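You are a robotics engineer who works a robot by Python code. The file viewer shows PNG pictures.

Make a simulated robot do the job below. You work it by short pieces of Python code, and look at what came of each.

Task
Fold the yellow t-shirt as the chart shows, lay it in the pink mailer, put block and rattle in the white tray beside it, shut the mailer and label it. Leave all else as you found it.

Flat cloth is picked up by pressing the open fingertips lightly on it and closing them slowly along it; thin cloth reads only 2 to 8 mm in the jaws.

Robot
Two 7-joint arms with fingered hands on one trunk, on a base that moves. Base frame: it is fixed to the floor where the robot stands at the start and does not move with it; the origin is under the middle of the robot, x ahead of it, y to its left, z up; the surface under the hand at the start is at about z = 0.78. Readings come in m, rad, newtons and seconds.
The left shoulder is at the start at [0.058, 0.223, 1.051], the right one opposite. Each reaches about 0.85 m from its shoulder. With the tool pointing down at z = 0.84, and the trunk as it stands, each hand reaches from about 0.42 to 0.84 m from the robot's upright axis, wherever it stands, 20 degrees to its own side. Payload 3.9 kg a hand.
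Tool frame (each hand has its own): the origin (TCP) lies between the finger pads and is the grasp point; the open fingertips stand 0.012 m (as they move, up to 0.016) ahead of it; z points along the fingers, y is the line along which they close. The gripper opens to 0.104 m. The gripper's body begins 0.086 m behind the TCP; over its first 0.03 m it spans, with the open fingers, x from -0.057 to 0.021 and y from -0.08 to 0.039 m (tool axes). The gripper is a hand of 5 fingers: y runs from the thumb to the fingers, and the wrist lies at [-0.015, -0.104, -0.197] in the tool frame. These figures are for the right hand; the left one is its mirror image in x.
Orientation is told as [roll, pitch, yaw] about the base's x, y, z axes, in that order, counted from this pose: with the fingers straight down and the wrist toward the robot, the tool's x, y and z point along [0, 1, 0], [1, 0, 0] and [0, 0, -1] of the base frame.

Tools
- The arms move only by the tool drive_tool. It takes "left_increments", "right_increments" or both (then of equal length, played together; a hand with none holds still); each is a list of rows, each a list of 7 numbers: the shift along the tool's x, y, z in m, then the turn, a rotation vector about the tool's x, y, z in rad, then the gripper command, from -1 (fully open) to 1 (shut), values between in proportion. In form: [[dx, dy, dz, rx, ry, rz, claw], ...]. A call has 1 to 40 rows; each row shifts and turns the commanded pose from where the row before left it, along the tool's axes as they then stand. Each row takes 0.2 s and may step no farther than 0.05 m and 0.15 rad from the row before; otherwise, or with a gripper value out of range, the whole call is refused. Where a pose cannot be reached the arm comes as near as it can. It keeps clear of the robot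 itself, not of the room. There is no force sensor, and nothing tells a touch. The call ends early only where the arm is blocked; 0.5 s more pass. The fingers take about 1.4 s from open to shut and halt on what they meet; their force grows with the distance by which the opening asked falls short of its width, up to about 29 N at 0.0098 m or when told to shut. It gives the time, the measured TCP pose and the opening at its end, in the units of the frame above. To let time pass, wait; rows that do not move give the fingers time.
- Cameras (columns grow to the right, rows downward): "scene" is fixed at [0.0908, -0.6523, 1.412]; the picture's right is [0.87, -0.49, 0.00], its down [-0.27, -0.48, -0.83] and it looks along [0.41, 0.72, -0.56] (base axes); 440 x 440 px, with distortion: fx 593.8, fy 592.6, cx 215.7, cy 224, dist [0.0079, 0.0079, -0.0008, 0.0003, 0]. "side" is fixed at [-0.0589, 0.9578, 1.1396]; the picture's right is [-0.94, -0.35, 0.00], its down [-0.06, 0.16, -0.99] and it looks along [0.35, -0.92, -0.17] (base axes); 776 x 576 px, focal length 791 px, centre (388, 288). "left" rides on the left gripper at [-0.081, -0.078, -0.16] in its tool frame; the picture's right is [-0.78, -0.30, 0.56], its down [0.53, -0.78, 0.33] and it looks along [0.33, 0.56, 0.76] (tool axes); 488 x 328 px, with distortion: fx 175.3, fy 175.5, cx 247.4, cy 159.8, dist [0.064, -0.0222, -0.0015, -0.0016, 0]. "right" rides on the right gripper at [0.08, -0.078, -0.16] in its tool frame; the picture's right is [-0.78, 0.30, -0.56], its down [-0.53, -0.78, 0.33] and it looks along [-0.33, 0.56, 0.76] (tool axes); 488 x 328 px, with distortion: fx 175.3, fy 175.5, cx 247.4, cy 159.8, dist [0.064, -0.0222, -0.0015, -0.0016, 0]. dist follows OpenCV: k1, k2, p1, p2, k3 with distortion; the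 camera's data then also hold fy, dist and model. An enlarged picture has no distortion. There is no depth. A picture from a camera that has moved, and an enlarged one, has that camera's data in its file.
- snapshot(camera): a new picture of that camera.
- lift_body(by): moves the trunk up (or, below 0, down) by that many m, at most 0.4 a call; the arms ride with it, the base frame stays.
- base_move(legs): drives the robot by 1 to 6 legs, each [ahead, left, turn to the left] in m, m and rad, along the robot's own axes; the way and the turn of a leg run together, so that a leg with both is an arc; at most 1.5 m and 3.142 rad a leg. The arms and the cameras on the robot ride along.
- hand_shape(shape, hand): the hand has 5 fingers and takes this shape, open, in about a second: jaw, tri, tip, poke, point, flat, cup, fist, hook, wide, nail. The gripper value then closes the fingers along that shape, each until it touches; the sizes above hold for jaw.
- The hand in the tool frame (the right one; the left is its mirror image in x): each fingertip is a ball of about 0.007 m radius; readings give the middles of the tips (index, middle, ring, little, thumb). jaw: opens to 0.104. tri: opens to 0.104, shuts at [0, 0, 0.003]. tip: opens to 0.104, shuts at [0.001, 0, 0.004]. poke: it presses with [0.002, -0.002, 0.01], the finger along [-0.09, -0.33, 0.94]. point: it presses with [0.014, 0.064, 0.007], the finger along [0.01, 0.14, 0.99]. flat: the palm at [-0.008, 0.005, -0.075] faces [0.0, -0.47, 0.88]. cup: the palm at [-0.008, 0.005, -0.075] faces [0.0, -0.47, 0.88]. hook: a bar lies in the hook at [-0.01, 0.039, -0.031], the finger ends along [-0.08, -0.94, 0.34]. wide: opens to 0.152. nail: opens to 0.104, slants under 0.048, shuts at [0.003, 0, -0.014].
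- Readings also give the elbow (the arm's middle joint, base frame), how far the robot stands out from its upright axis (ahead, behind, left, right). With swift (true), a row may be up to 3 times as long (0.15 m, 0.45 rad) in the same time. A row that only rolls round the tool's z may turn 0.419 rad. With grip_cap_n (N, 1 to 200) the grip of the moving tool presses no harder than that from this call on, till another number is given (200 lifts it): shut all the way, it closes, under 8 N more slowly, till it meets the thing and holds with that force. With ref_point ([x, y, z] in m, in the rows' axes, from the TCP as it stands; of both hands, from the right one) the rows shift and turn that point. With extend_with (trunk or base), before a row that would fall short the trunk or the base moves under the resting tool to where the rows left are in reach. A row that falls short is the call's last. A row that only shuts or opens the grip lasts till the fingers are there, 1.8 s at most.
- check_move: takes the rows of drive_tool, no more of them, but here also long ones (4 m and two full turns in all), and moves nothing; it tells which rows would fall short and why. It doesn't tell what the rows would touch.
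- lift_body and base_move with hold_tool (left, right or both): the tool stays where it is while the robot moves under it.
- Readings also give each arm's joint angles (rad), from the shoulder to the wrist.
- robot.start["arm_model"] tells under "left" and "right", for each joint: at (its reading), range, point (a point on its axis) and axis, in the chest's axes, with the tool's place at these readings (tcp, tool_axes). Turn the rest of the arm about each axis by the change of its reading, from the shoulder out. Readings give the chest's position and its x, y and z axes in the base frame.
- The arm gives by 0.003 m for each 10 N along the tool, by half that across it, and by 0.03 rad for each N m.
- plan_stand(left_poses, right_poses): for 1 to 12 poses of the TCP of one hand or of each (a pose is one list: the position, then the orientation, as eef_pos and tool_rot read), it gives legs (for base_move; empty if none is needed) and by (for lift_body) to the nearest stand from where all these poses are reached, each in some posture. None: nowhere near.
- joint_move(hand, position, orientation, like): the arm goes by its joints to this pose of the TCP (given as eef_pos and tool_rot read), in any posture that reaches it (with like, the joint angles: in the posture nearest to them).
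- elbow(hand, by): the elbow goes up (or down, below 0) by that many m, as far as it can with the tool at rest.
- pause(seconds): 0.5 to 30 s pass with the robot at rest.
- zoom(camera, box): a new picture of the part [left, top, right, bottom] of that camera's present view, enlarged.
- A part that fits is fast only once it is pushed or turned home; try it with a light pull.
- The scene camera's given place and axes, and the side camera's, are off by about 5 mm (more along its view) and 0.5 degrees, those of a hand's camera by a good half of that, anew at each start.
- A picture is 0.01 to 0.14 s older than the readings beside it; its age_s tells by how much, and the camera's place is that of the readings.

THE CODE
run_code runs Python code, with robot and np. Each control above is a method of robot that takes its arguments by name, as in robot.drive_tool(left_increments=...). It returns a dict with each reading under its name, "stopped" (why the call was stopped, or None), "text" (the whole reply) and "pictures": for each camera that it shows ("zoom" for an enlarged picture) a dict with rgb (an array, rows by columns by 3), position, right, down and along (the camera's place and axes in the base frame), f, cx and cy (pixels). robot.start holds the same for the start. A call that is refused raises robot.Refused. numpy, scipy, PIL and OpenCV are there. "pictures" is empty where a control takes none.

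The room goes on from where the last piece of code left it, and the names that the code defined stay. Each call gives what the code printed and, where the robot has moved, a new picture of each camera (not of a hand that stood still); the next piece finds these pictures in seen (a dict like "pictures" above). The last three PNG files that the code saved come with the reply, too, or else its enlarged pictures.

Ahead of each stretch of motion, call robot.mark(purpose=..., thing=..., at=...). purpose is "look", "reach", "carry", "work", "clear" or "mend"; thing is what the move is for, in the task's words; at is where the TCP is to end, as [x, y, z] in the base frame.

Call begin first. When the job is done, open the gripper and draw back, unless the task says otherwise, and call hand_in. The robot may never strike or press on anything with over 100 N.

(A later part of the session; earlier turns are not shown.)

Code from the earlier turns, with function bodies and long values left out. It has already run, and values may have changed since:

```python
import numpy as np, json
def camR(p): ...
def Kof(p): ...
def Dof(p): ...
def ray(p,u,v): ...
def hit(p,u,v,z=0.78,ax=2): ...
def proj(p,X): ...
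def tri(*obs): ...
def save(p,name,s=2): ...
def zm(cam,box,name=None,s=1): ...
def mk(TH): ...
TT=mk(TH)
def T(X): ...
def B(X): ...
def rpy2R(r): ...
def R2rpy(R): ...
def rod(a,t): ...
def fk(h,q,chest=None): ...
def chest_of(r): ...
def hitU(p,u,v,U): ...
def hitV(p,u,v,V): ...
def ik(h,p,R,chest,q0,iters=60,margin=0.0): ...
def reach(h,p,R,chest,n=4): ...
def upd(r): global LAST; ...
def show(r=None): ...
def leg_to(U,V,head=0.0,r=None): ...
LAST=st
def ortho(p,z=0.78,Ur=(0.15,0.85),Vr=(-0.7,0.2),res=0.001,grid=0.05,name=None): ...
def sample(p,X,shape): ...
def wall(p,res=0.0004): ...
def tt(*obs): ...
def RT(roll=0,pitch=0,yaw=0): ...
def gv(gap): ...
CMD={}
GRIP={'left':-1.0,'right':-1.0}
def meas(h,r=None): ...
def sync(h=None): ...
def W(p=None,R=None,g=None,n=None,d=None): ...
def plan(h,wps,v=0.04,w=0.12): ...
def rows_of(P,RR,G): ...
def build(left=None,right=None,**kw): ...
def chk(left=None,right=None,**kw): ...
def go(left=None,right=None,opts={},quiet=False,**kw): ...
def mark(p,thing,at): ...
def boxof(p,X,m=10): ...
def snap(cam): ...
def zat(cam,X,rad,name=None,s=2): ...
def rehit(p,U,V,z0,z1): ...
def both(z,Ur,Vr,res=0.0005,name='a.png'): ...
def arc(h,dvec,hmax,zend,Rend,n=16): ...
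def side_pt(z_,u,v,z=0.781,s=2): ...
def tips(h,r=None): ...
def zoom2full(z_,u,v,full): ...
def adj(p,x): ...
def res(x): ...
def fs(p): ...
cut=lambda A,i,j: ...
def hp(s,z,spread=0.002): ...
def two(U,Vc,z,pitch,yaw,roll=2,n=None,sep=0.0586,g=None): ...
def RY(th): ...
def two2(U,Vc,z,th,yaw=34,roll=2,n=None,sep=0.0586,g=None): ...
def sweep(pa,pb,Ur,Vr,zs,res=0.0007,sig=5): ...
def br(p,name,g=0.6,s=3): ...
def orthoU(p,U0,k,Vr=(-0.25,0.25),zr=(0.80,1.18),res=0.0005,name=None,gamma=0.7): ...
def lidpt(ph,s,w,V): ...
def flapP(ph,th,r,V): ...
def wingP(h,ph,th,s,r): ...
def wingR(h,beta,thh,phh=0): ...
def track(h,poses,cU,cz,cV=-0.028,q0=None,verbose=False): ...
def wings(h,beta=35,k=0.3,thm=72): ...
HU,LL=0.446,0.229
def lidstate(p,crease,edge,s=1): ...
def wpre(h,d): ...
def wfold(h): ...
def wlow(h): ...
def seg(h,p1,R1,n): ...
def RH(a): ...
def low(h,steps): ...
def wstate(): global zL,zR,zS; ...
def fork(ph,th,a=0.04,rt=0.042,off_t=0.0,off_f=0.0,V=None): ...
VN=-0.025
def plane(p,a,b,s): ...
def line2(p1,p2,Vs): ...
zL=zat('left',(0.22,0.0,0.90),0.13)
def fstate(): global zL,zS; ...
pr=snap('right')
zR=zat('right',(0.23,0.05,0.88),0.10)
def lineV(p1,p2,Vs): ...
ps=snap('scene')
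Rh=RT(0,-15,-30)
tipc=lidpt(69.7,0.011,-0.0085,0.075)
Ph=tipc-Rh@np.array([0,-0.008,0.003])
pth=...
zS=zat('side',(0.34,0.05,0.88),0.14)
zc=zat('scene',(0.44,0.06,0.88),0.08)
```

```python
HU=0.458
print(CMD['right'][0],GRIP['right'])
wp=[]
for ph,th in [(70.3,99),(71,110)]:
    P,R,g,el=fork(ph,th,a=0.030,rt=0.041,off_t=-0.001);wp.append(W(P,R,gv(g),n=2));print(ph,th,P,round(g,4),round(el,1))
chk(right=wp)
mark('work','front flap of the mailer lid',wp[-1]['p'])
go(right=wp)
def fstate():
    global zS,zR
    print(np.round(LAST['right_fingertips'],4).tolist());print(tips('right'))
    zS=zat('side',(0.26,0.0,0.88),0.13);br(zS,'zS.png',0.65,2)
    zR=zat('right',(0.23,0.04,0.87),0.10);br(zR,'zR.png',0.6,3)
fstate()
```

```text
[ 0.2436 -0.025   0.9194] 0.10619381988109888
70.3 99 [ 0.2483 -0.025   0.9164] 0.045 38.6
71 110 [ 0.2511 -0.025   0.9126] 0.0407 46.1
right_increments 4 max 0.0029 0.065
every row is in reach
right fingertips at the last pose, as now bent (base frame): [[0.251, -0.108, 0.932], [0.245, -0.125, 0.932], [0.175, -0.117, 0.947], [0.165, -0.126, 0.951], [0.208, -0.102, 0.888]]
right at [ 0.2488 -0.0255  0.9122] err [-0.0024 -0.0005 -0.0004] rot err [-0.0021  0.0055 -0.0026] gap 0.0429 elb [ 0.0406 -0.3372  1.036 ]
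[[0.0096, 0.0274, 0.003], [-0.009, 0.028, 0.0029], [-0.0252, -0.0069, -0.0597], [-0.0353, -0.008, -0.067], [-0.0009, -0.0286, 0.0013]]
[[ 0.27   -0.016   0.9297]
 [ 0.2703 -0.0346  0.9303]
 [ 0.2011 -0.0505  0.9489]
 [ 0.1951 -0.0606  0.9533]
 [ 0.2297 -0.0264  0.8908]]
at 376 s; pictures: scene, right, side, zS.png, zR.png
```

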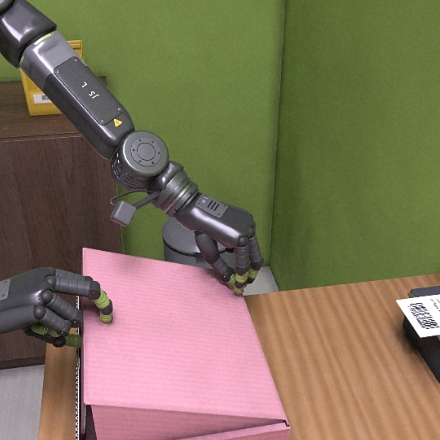

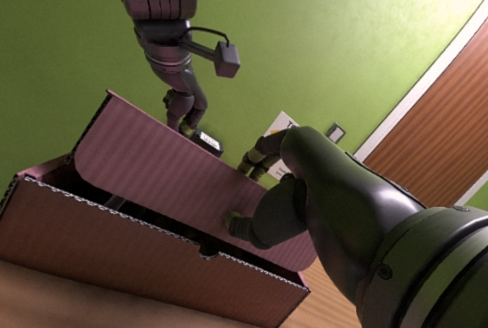

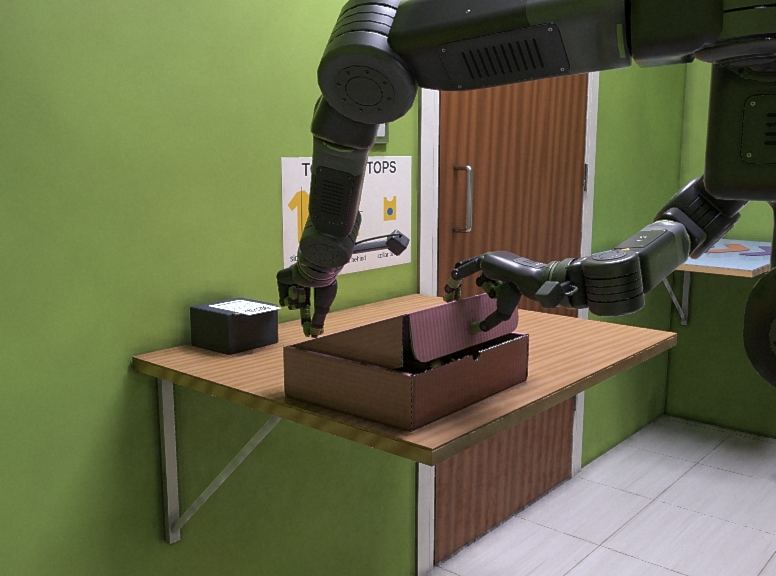

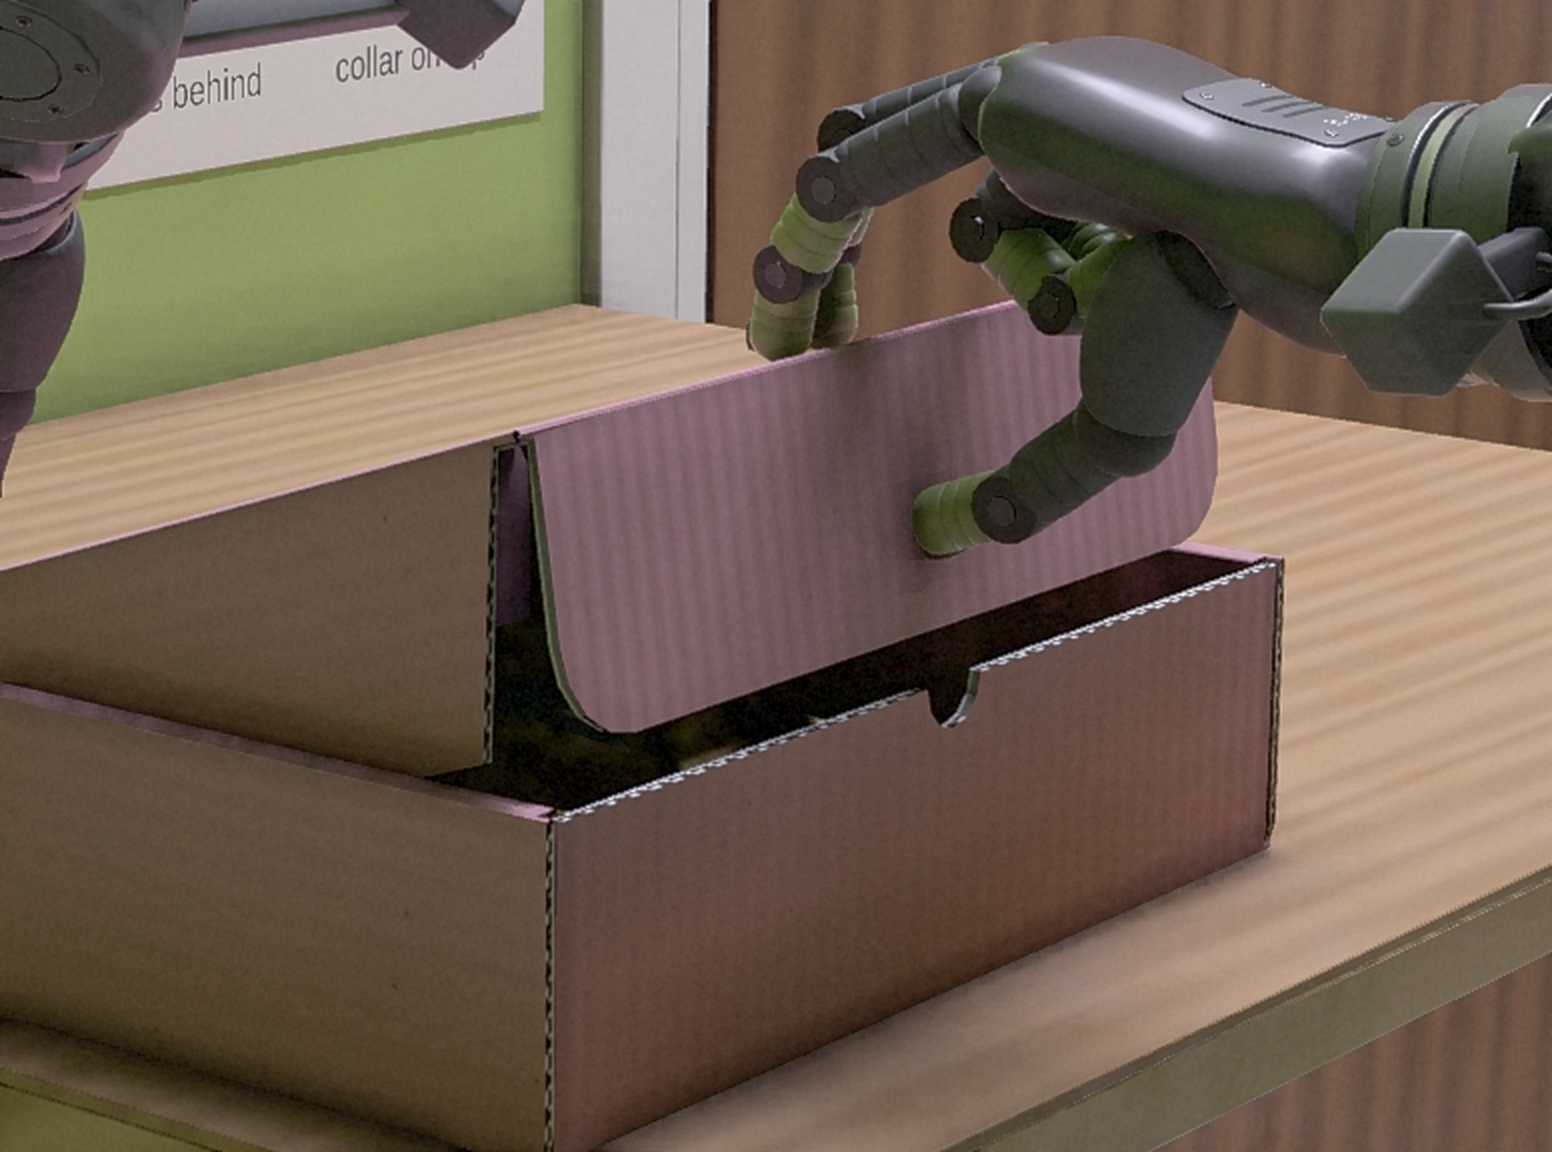

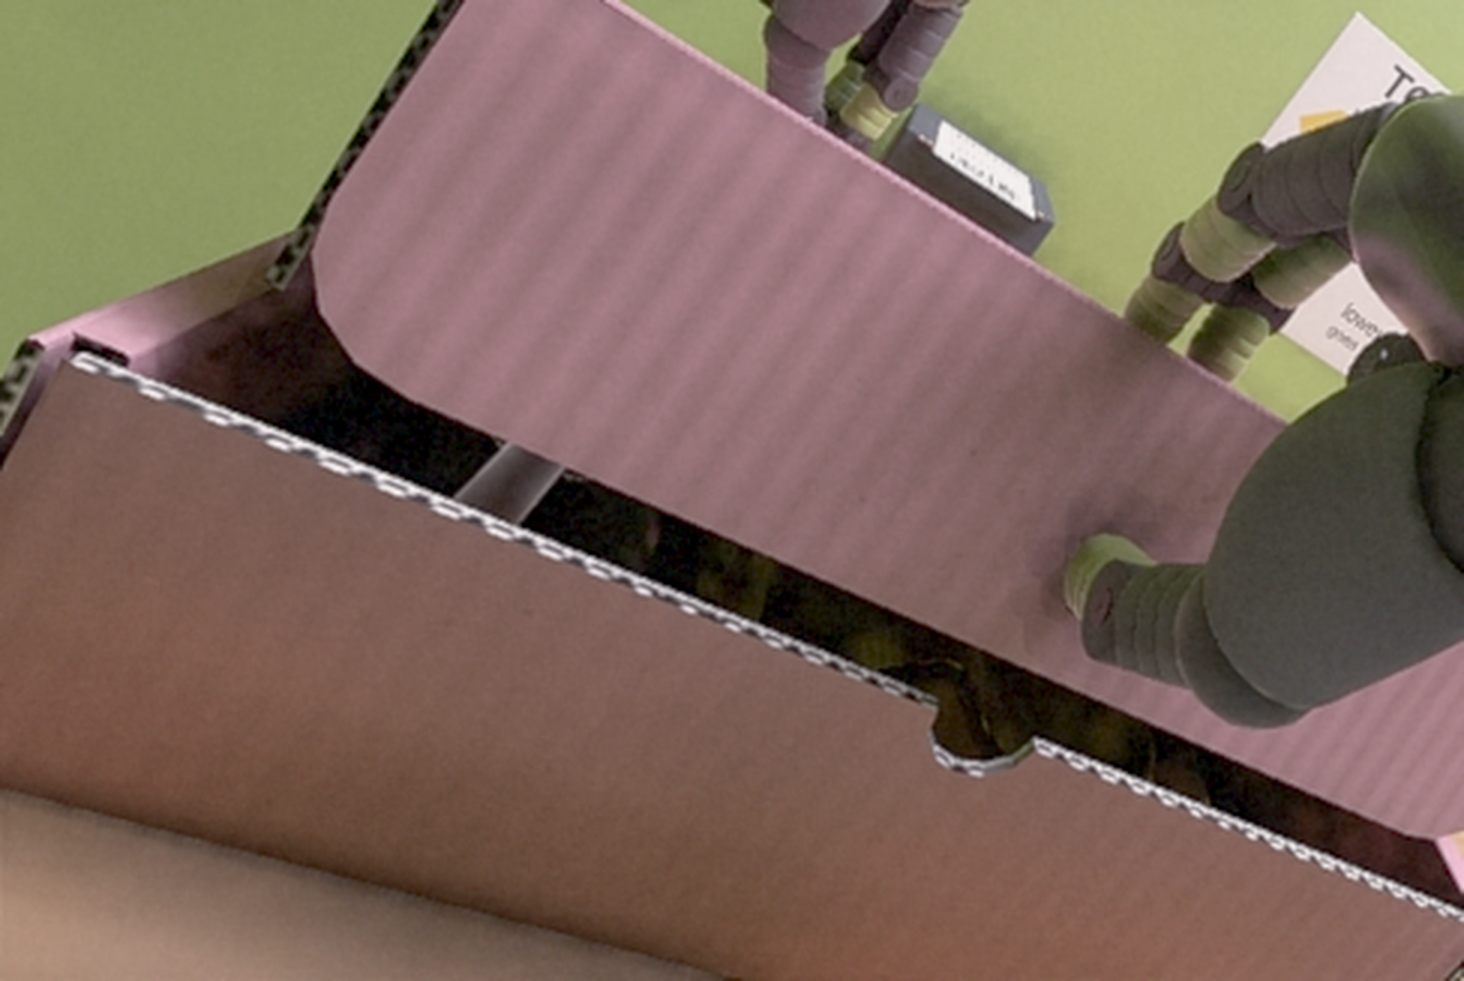

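```python
print('edge R+side',line2(plane(zR,(415,402),(1400,830),3),plane(fs(zS),(645,728),(1185,540),2),[0.1,-0.025,-0.15]))
print('wall R+side',line2(plane(zR,(90,362),(1440,907),3),plane(fs(zS),(560,819),(1270,563),2),[0.1,-0.025,-0.15]))
print('wall z',T(hit(zR,90/3,362/3,0.853)),T(hit(zR,1440/3,907/3,0.853)))
print('edge by z',[T(hit(zR,1000/3,657/3,z)) for z in (0.864,0.867,0.870)])
zc=zm('scene',[40,200,170,440]);br(zc,'zc.png',0.7,2)
```

```text
edge R+side [[ 0.2132  0.1     0.8738]
 [ 0.2222 -0.025   0.8708]
 [ 0.2312 -0.15    0.8678]]
wall R+side [[ 0.2116  0.1     0.8618]
 [ 0.2189 -0.025   0.8593]
 [ 0.2262 -0.15    0.8567]]
wall z [0.2219 0.1201 0.853 ] [ 0.2311 -0.1596  0.853 ]
edge by z [array([ 0.2315, -0.0213,  0.864 ]), array([ 0.2271, -0.0192,  0.867 ]), array([ 0.2228, -0.017 ,  0.87  ])]
at 376 s; pictures: zc.png
```

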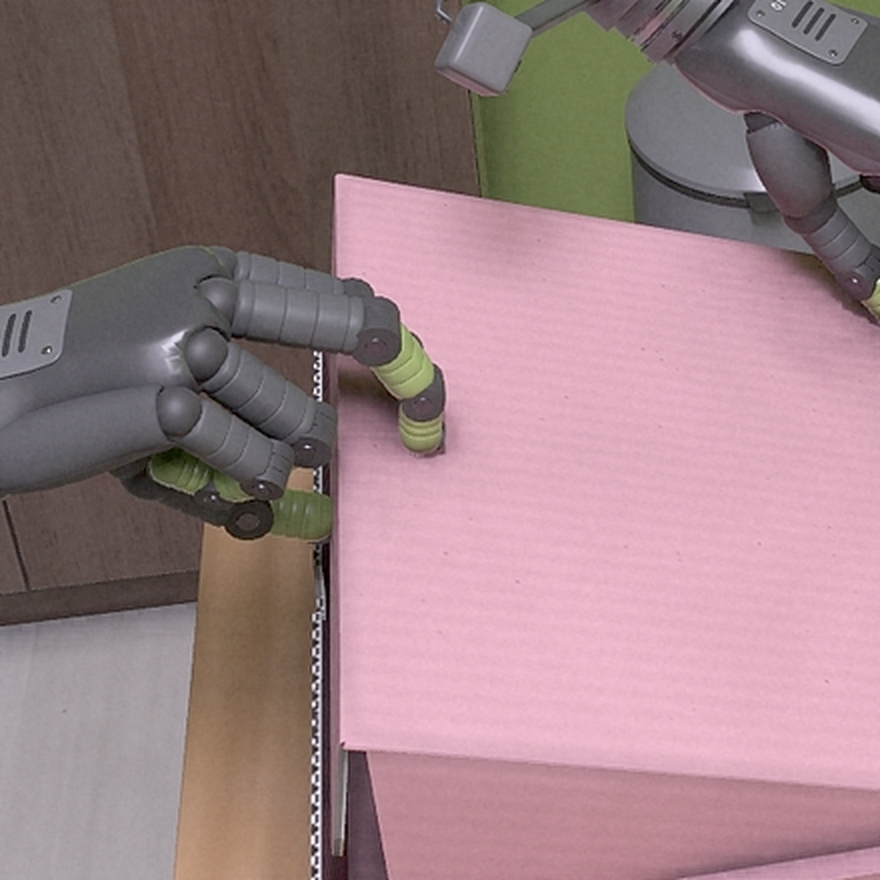

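```python
HU=0.4595
wp=[]
for ph,th in [(72.5,109),(75.5,105),(78.3,101)]:
    P,R,g,el=fork(ph,th,a=0.030,rt=0.041,off_t=-0.001);R=RY(46.5)@RT(0,0,0)
    wp.append(W(P,R,None,n=2));print(ph,th,P,round(g,4),round(el,1))
chk(right=wp)
go(right=wp)
fstate()
zc=zm('scene',[40,200,170,440]);br(zc,'zc.png',0.7,2)
```

```text
72.5 109 [ 0.2509 -0.025   0.9072] 0.0411 47.0
75.5 105 [ 0.2472 -0.025   0.8965] 0.0427 47.5
78.3 101 [ 0.2442 -0.025   0.8865] 0.0442 47.8
right_increments 6 max 0.0061 0.004
every row is in reach
right fingertips at the last pose, as now bent (base frame): [[0.242, -0.105, 0.904], [0.237, -0.122, 0.905], [0.165, -0.113, 0.923], [0.157, -0.122, 0.926], [0.202, -0.101, 0.865]]
right at [ 0.243  -0.0254  0.8866] err [-0.0012 -0.0004  0.0001] rot err [-0.0014  0.0016 -0.0049] gap 0.0411 elb [ 0.0335 -0.3323  1.028 ]
[[0.0096, 0.0274, 0.003], [-0.0093, 0.0272, 0.003], [-0.0252, -0.0064, -0.0621], [-0.0369, -0.0075, -0.0686], [-0.0018, -0.0283, 0.0032]]
[[ 0.2641 -0.0159  0.9044]
 [ 0.2638 -0.0348  0.9042]
 [ 0.1935 -0.0503  0.9248]
 [ 0.1879 -0.062   0.9285]
 [ 0.2258 -0.0271  0.8639]]
at 378 s; pictures: scene, right, side, zS.png, zR.png, zc.png
```

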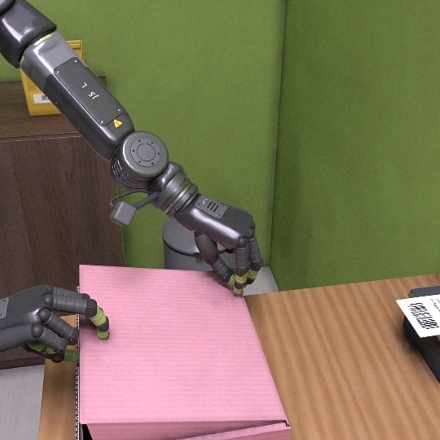

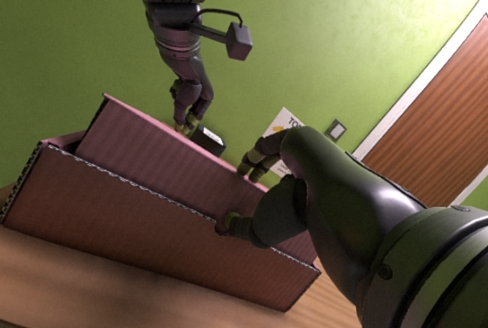

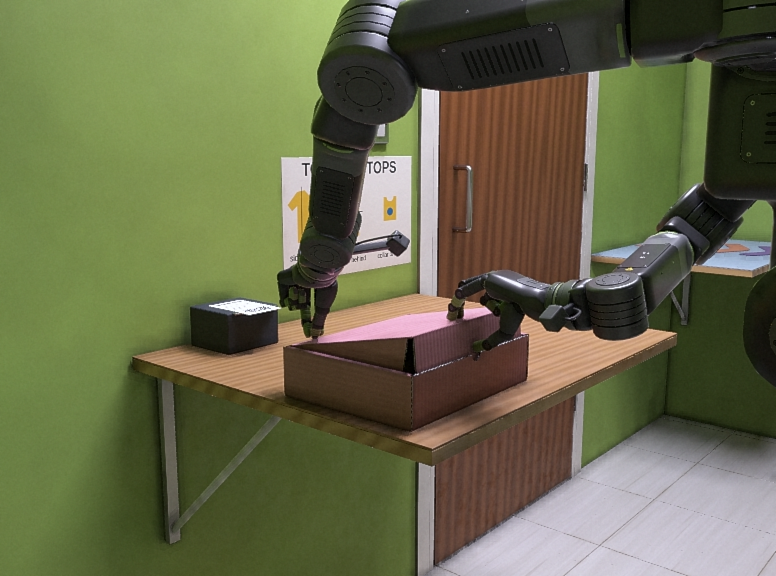

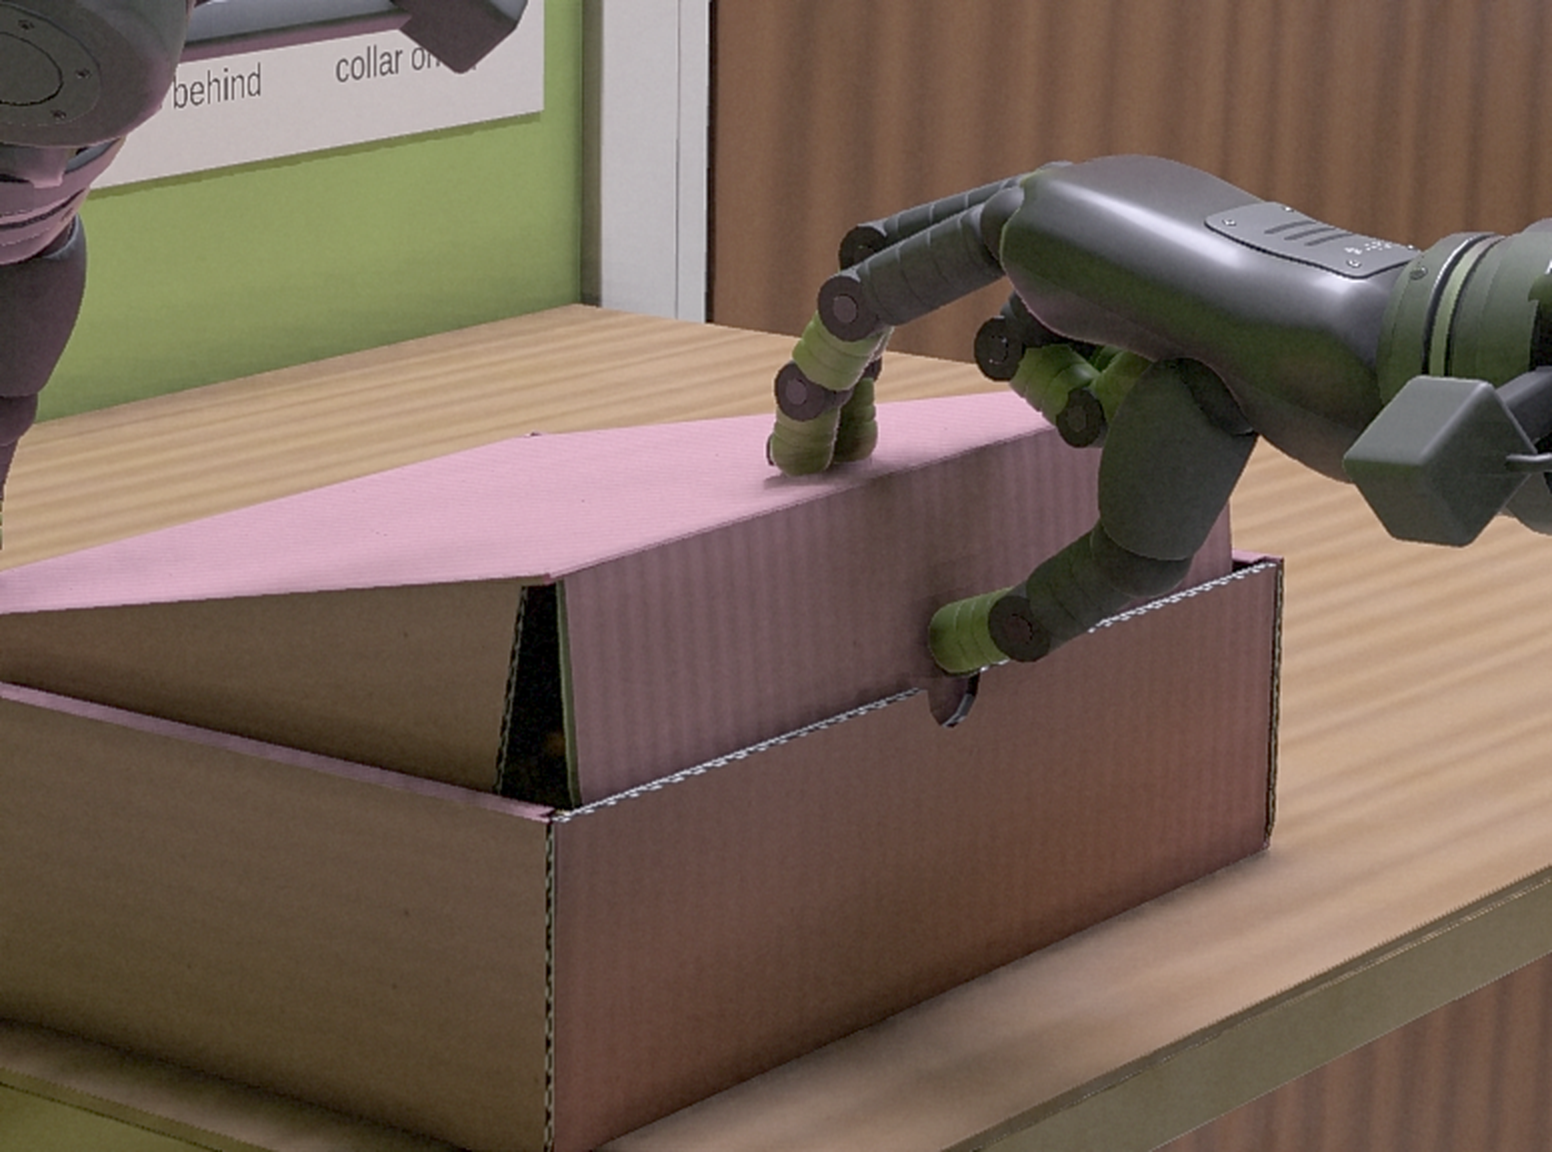

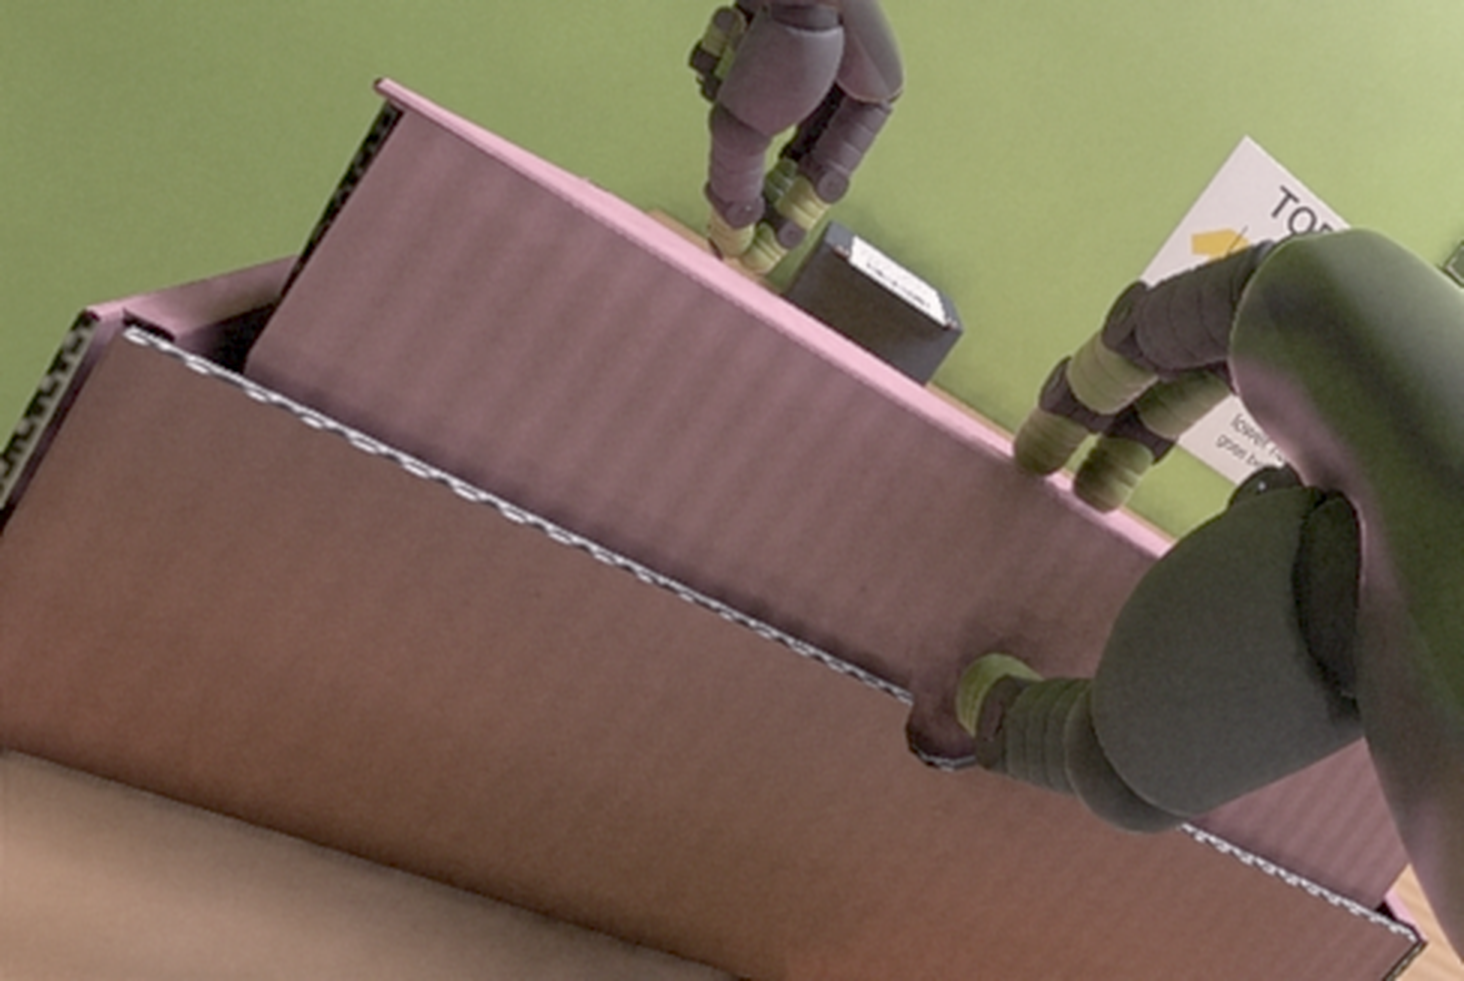

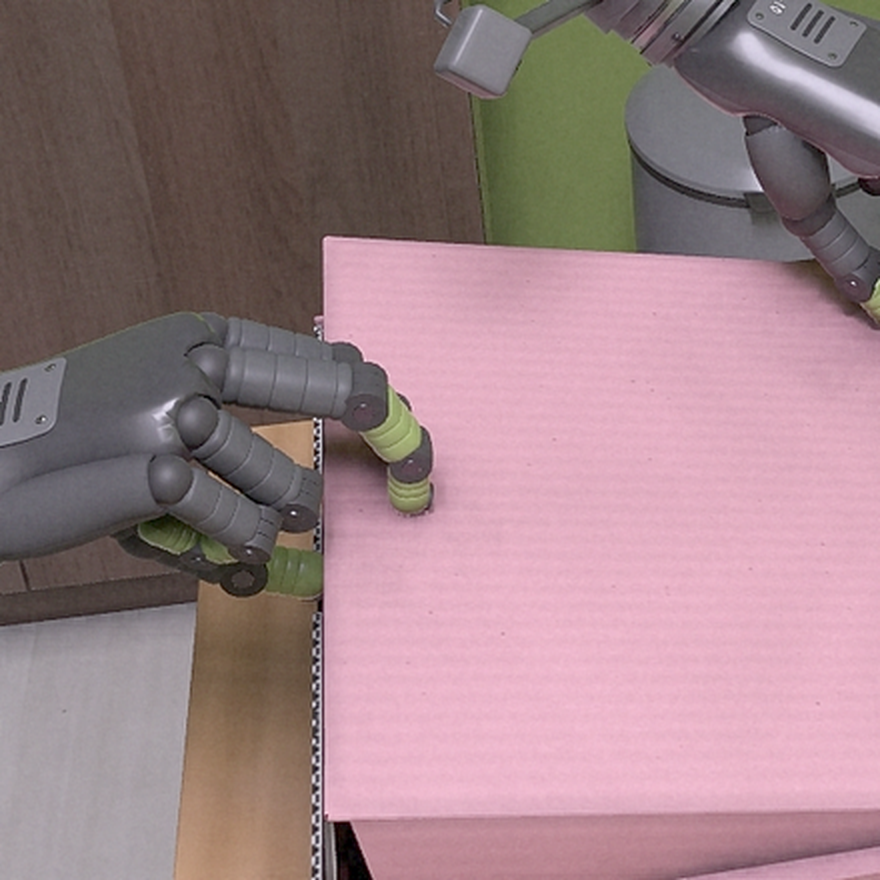

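```python
def fing(ph,el,gap,a=0.030,dz=0.0):
    R=RY(el)@RT(0,0,0);pf=lidpt(ph,LL-a,-0.0085,VN)+[0,0,dz]
    return W(pf-R@np.array([0,gap/2+0.007,0.0035]),R,gv(gap),n=2)
wp=[fing(78.8,38,0.048),fing(81,29,0.055),fing(85,24,0.058),fing(88.5,22,0.058),fing(90,22,0.058,dz=-0.001)]
for w in wp: print(w['p'])
chk(right=wp)
mark('work','mailer lid',wp[-1]['p'])
go(right=wp)
fstate()
```

```text
[ 0.2394 -0.025   0.8877]
[ 0.2324 -0.025   0.8829]
[ 0.2277 -0.025   0.8714]
[ 0.2261 -0.025   0.8605]
[ 0.2258 -0.025   0.8543]
right_increments 10 max 0.0066 0.079
every row is in reach
right fingertips at the last pose, as now bent (base frame): [[0.23, -0.1, 0.862], [0.224, -0.117, 0.862], [0.167, -0.114, 0.91], [0.16, -0.124, 0.915], [0.179, -0.092, 0.841]]
right at [ 0.2258 -0.0248  0.8542] err [ 0.      0.0002 -0.0001] rot err [ 0.0046 -0.009  -0.0015] gap 0.0581 elb [ 0.0356 -0.3411  1.034 ]
[[0.0091, 0.0356, 0.0043], [-0.0091, 0.0381, 0.0044], [-0.0245, -0.0069, -0.0557], [-0.0375, -0.0096, -0.061], [0.0001, -0.0368, 0.0029]]
[[ 0.2604 -0.0158  0.8639]
 [ 0.2627 -0.034   0.8647]
 [ 0.1981 -0.0494  0.9029]
 [ 0.1936 -0.0625  0.9067]
 [ 0.193  -0.0245  0.8374]]
at 380 s; pictures: scene, right, side, zS.png, zR.png
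```

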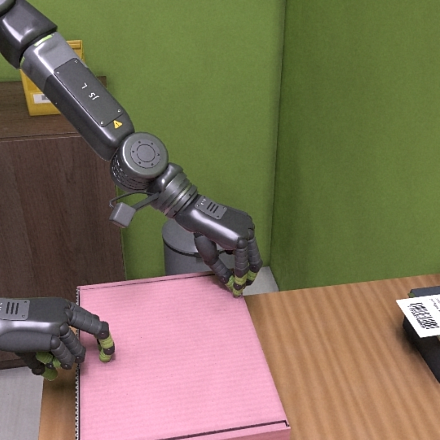

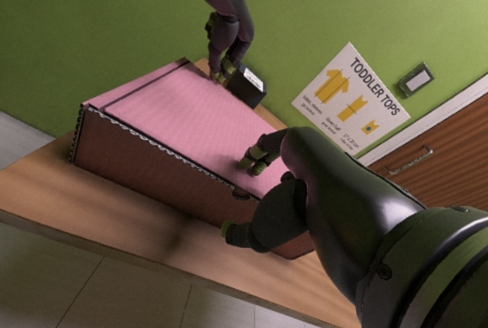

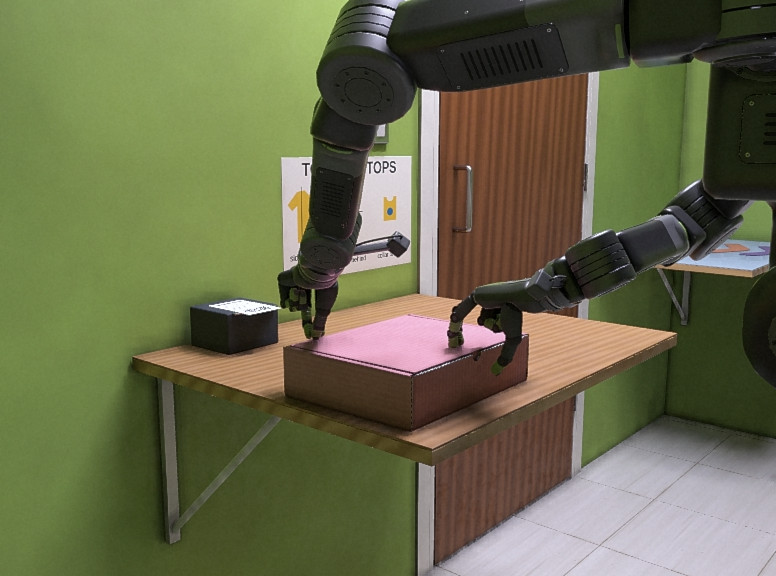

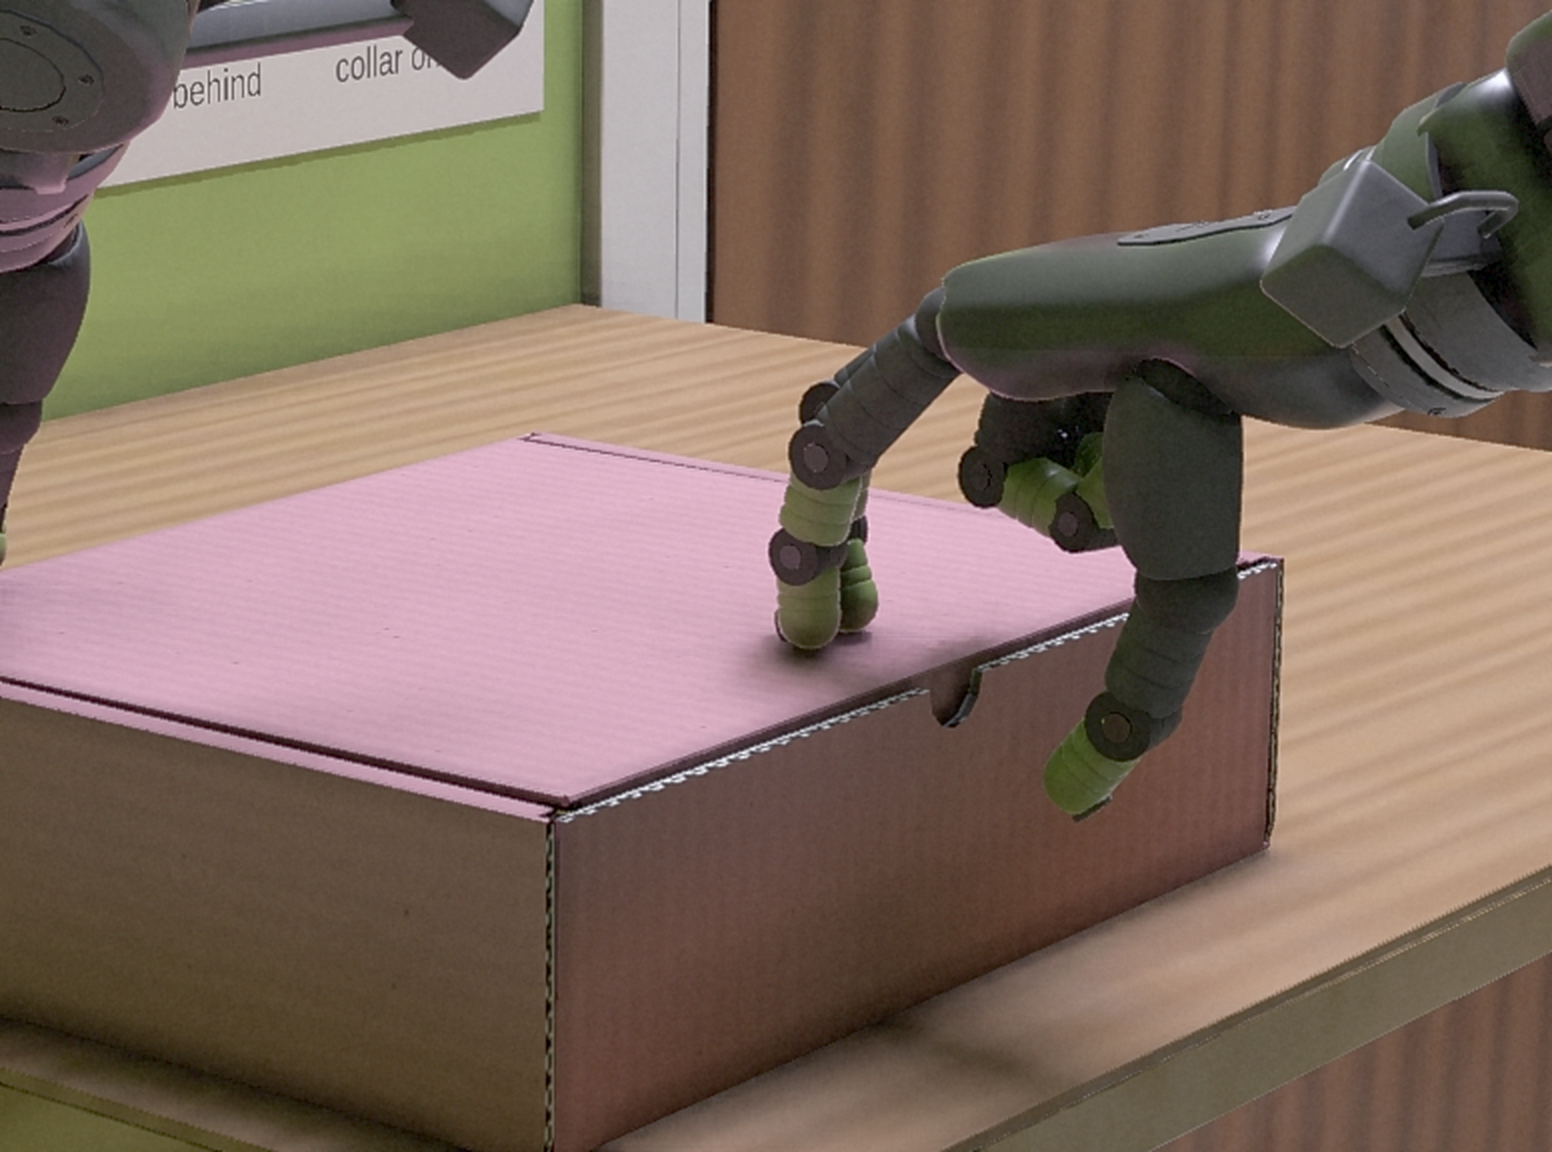

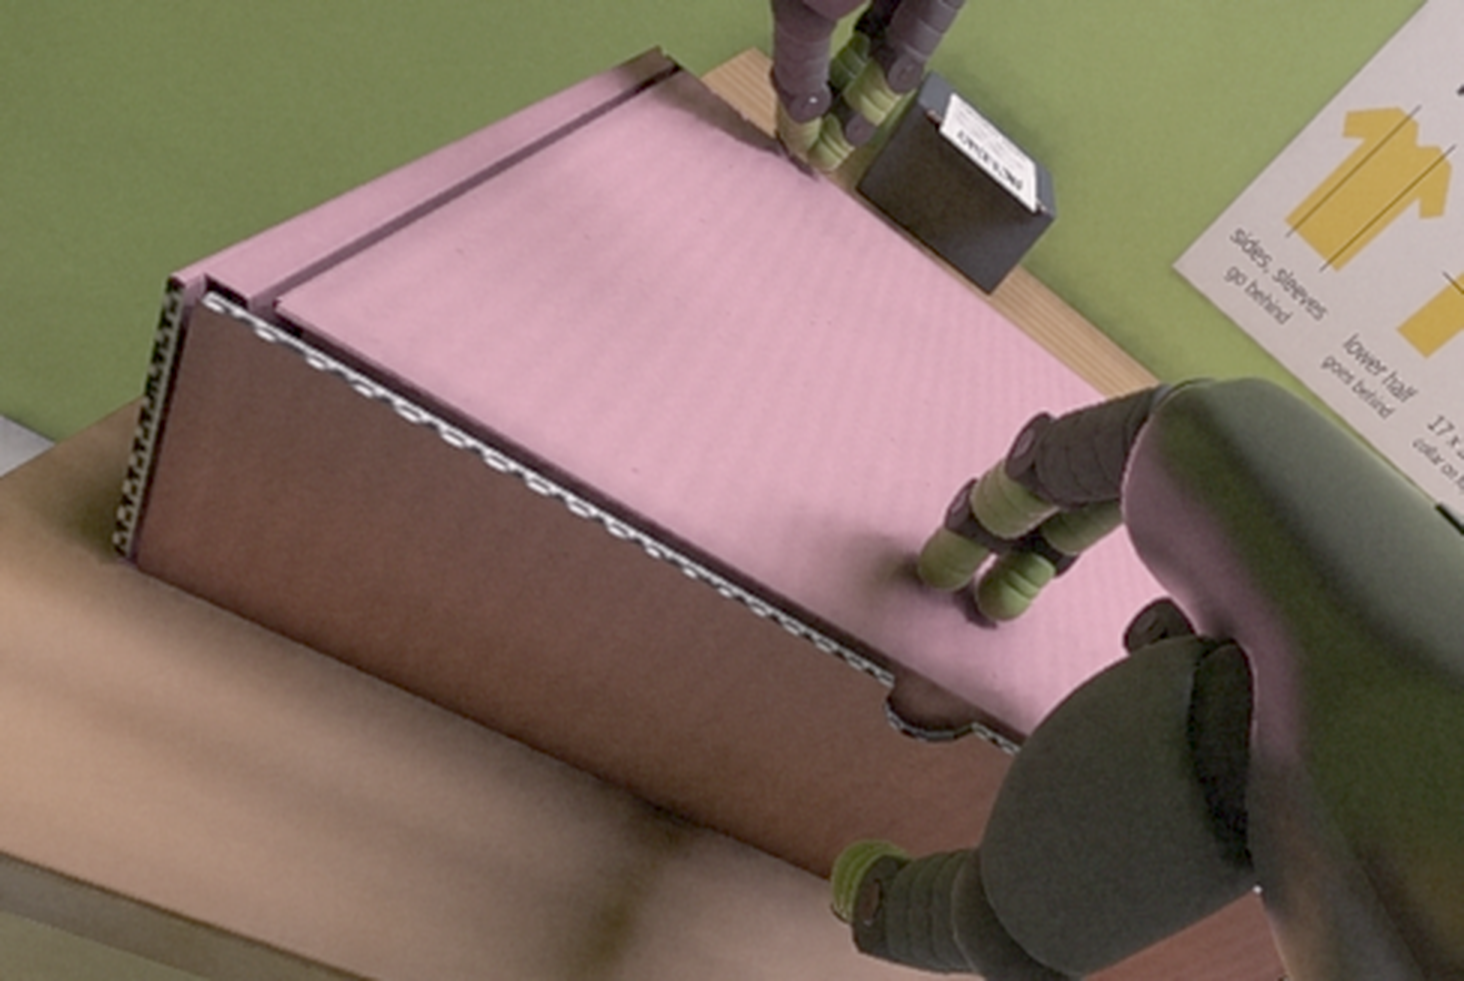

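```python
go(right=[W(d=(0,0,-0.003),n=2)])
print(tips('right'))
zS=zat('side',(0.30,0.06,0.85),0.10);br(zS,'zS.png',0.65,2)
def bp(p,R): return [float(x) for x in B(p)]+[float(x) for x in R2rpy(TT.T@R)]
for h,k in (('left',-1),('right',1)):
  for ps_ in (0,15,30):
    pick=bp((0.69,-0.024,0.85),RT(0,-46,k*ps_));place=bp((0.30,-0.022,0.90),RT(0,-62,k*ps_))
    r1=robot.plan_stand(**{h+'_poses':[pick]});r2=robot.plan_stand(**{h+'_poses':[pick,place]})
    print(h,ps_,r1['text'][:150].replace('\n',' '),'||',r2['text'][:150].replace('\n',' '))
```

```text
right at [ 0.2261 -0.0249  0.8517] err [0.0003 0.0001 0.0004] rot err [ 0.0028 -0.009  -0.0023] gap 0.057 elb [ 0.0353 -0.3401  1.033 ]
[[ 0.2606 -0.0159  0.8614]
 [ 0.2605 -0.0345  0.8622]
 [ 0.1983 -0.0495  0.9004]
 [ 0.1938 -0.0625  0.9043]
 [ 0.1932 -0.0247  0.8349]]
left 0 legs: [[0.075, -0.075, 0.0]] by: -0.3 || legs: [[0.15, -0.15, 0.0], [0.0, 0.0, -0.262]] by: -0.1
left 15 legs: [[0.075, -0.075, 0.0]] by: -0.3 || legs: [[0.225, -0.15, 0.0]] by: -0.1
left 30 legs: [[0.15, 0.0, 0.0]] by: -0.3 || legs: [[0.225, -0.075, 0.0]] by: -0.1
right 0 legs: [[0.075, 0.075, 0.0]] by: -0.3 || legs: [[0.225, 0.15, 0.0]] by: -0.1
right 15 legs: [[0.075, 0.075, 0.0]] by: -0.3 || legs: [[0.225, 0.075, 0.0]] by: -0.1
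right 30 legs: [[0.15, 0.0, 0.0]] by: -0.3 || legs: [[0.225, 0.075, 0.0]] by: -0.1
at 381 s; pictures: scene, side, zS.png
```

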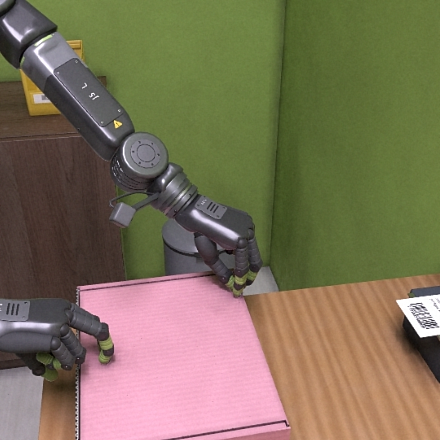

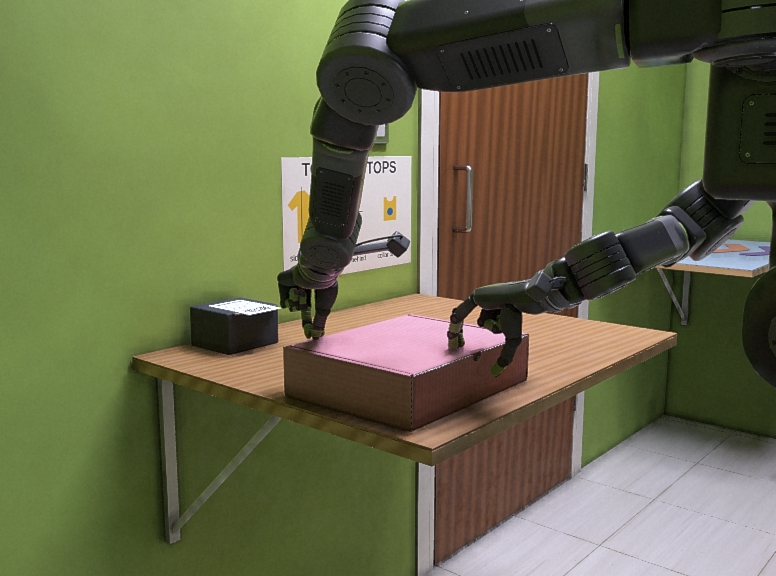

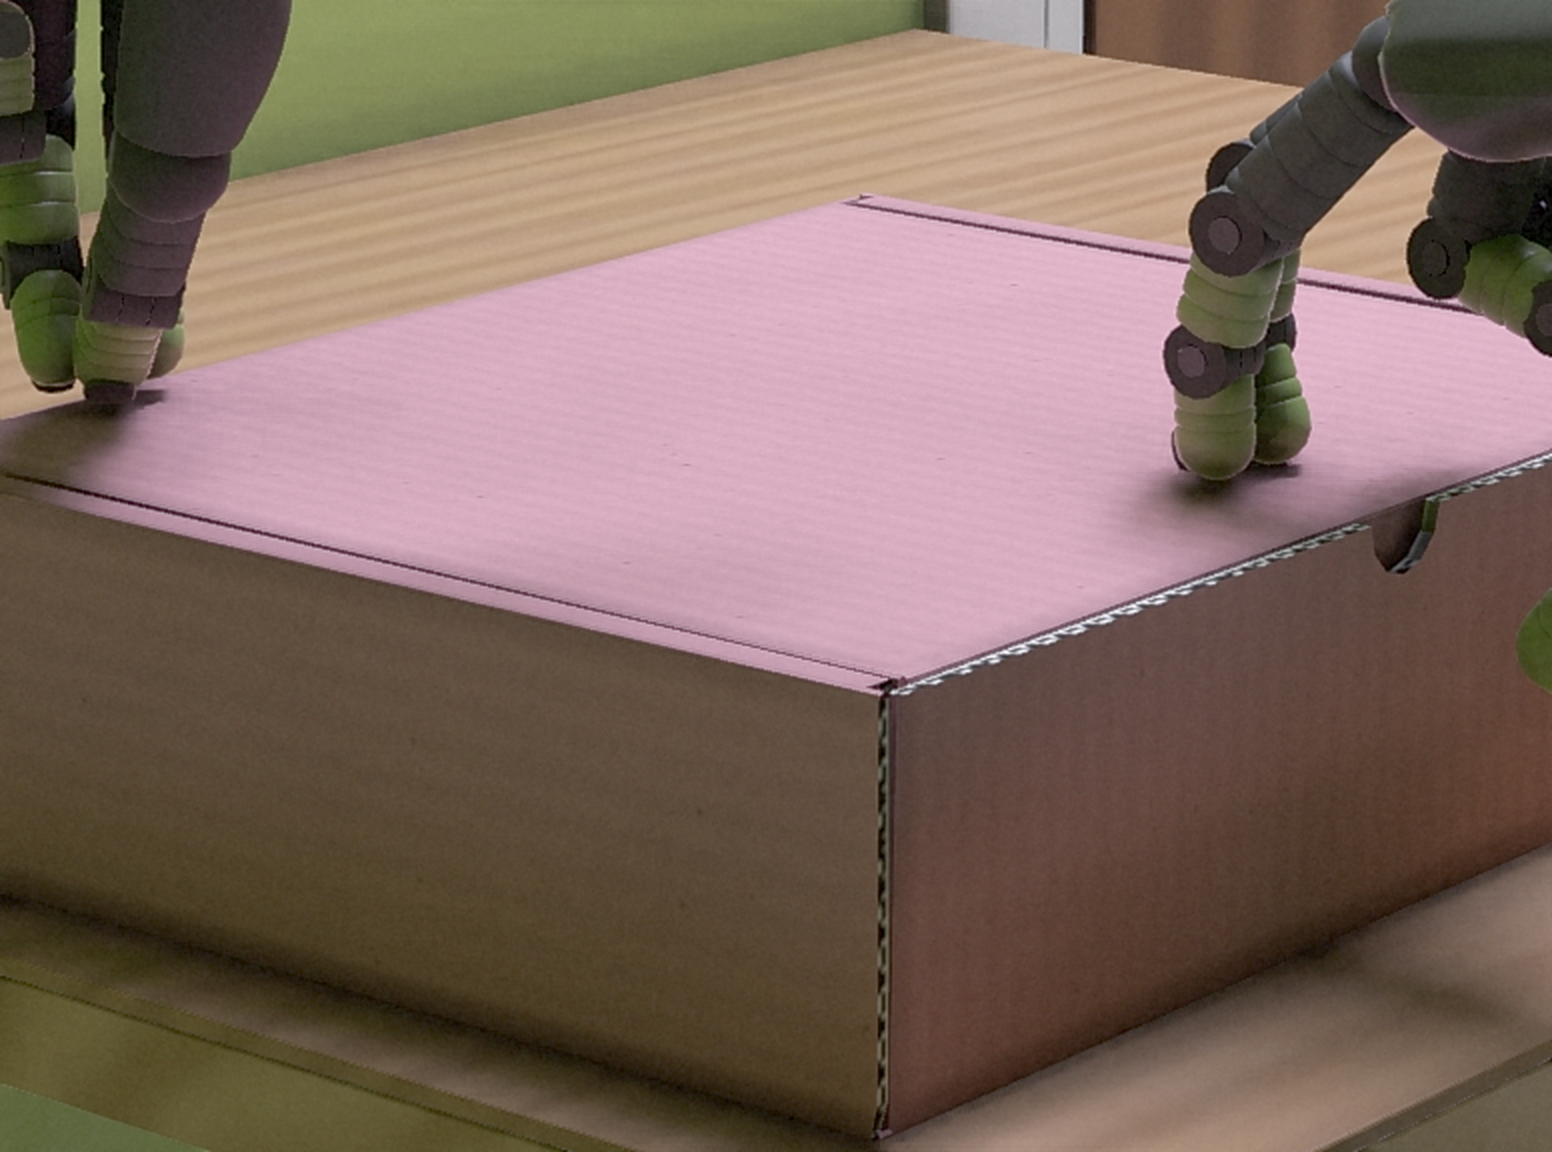

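```python
RLb=RT(0,-46,-15)
mark('clear','mailer lid',(0.425,0.066,0.92))
pl,Rl=CMD['left'];prr,Rr=CMD['right']
a=[W(pl+[0,0,0.02],Rl,n=2),W((0.425,0.066,0.92),RLb,gv(0.03),n=6)]
b=[W(prr+[-0.002,0,0.02],Rr,n=2),W((0.215,-0.07,0.925),RT(0,-17,18),gv(0.03),n=3),W((0.205,-0.14,0.95),RT(0,-10,40),gv(0.006),n=4)]
chk(left=a,right=b)
go(left=a,right=b)
zS=zat('side',(0.32,0.0,0.85),0.14);br(zS,'zS.png',0.65,2)
```

```text
left_increments 9 max 0.011 0.1
right_increments 9 max 0.0279 0.109
every row is in reach
left fingertips at the last pose, as now bent (base frame): [[0.419, -0.092, 0.92], [0.429, -0.077, 0.921], [0.393, -0.033, 0.964], [0.396, -0.02, 0.966], [0.42, -0.082, 0.917]]
right fingertips at the last pose, as now bent (base frame): [[0.174, -0.18, 0.952], [0.181, -0.197, 0.952], [0.136, -0.23, 1.004], [0.138, -0.242, 1.01], [0.11, -0.213, 0.941]]
left at [0.4226 0.0651 0.9209] err [-0.0024 -0.0009  0.0009] rot err [ 0.0026 -0.0009 -0.0037] gap 0.0303 elb [0.0963 0.3525 1.158 ]
right at [ 0.2026 -0.14    0.9503] err [-0.0024 -0.      0.0003] rot err [-0.0006 -0.0024 -0.0019] gap 0.0048 elb [-0.0058 -0.5123  1.199 ]
at 384 s; pictures: scene, right, left, side, zS.png
```

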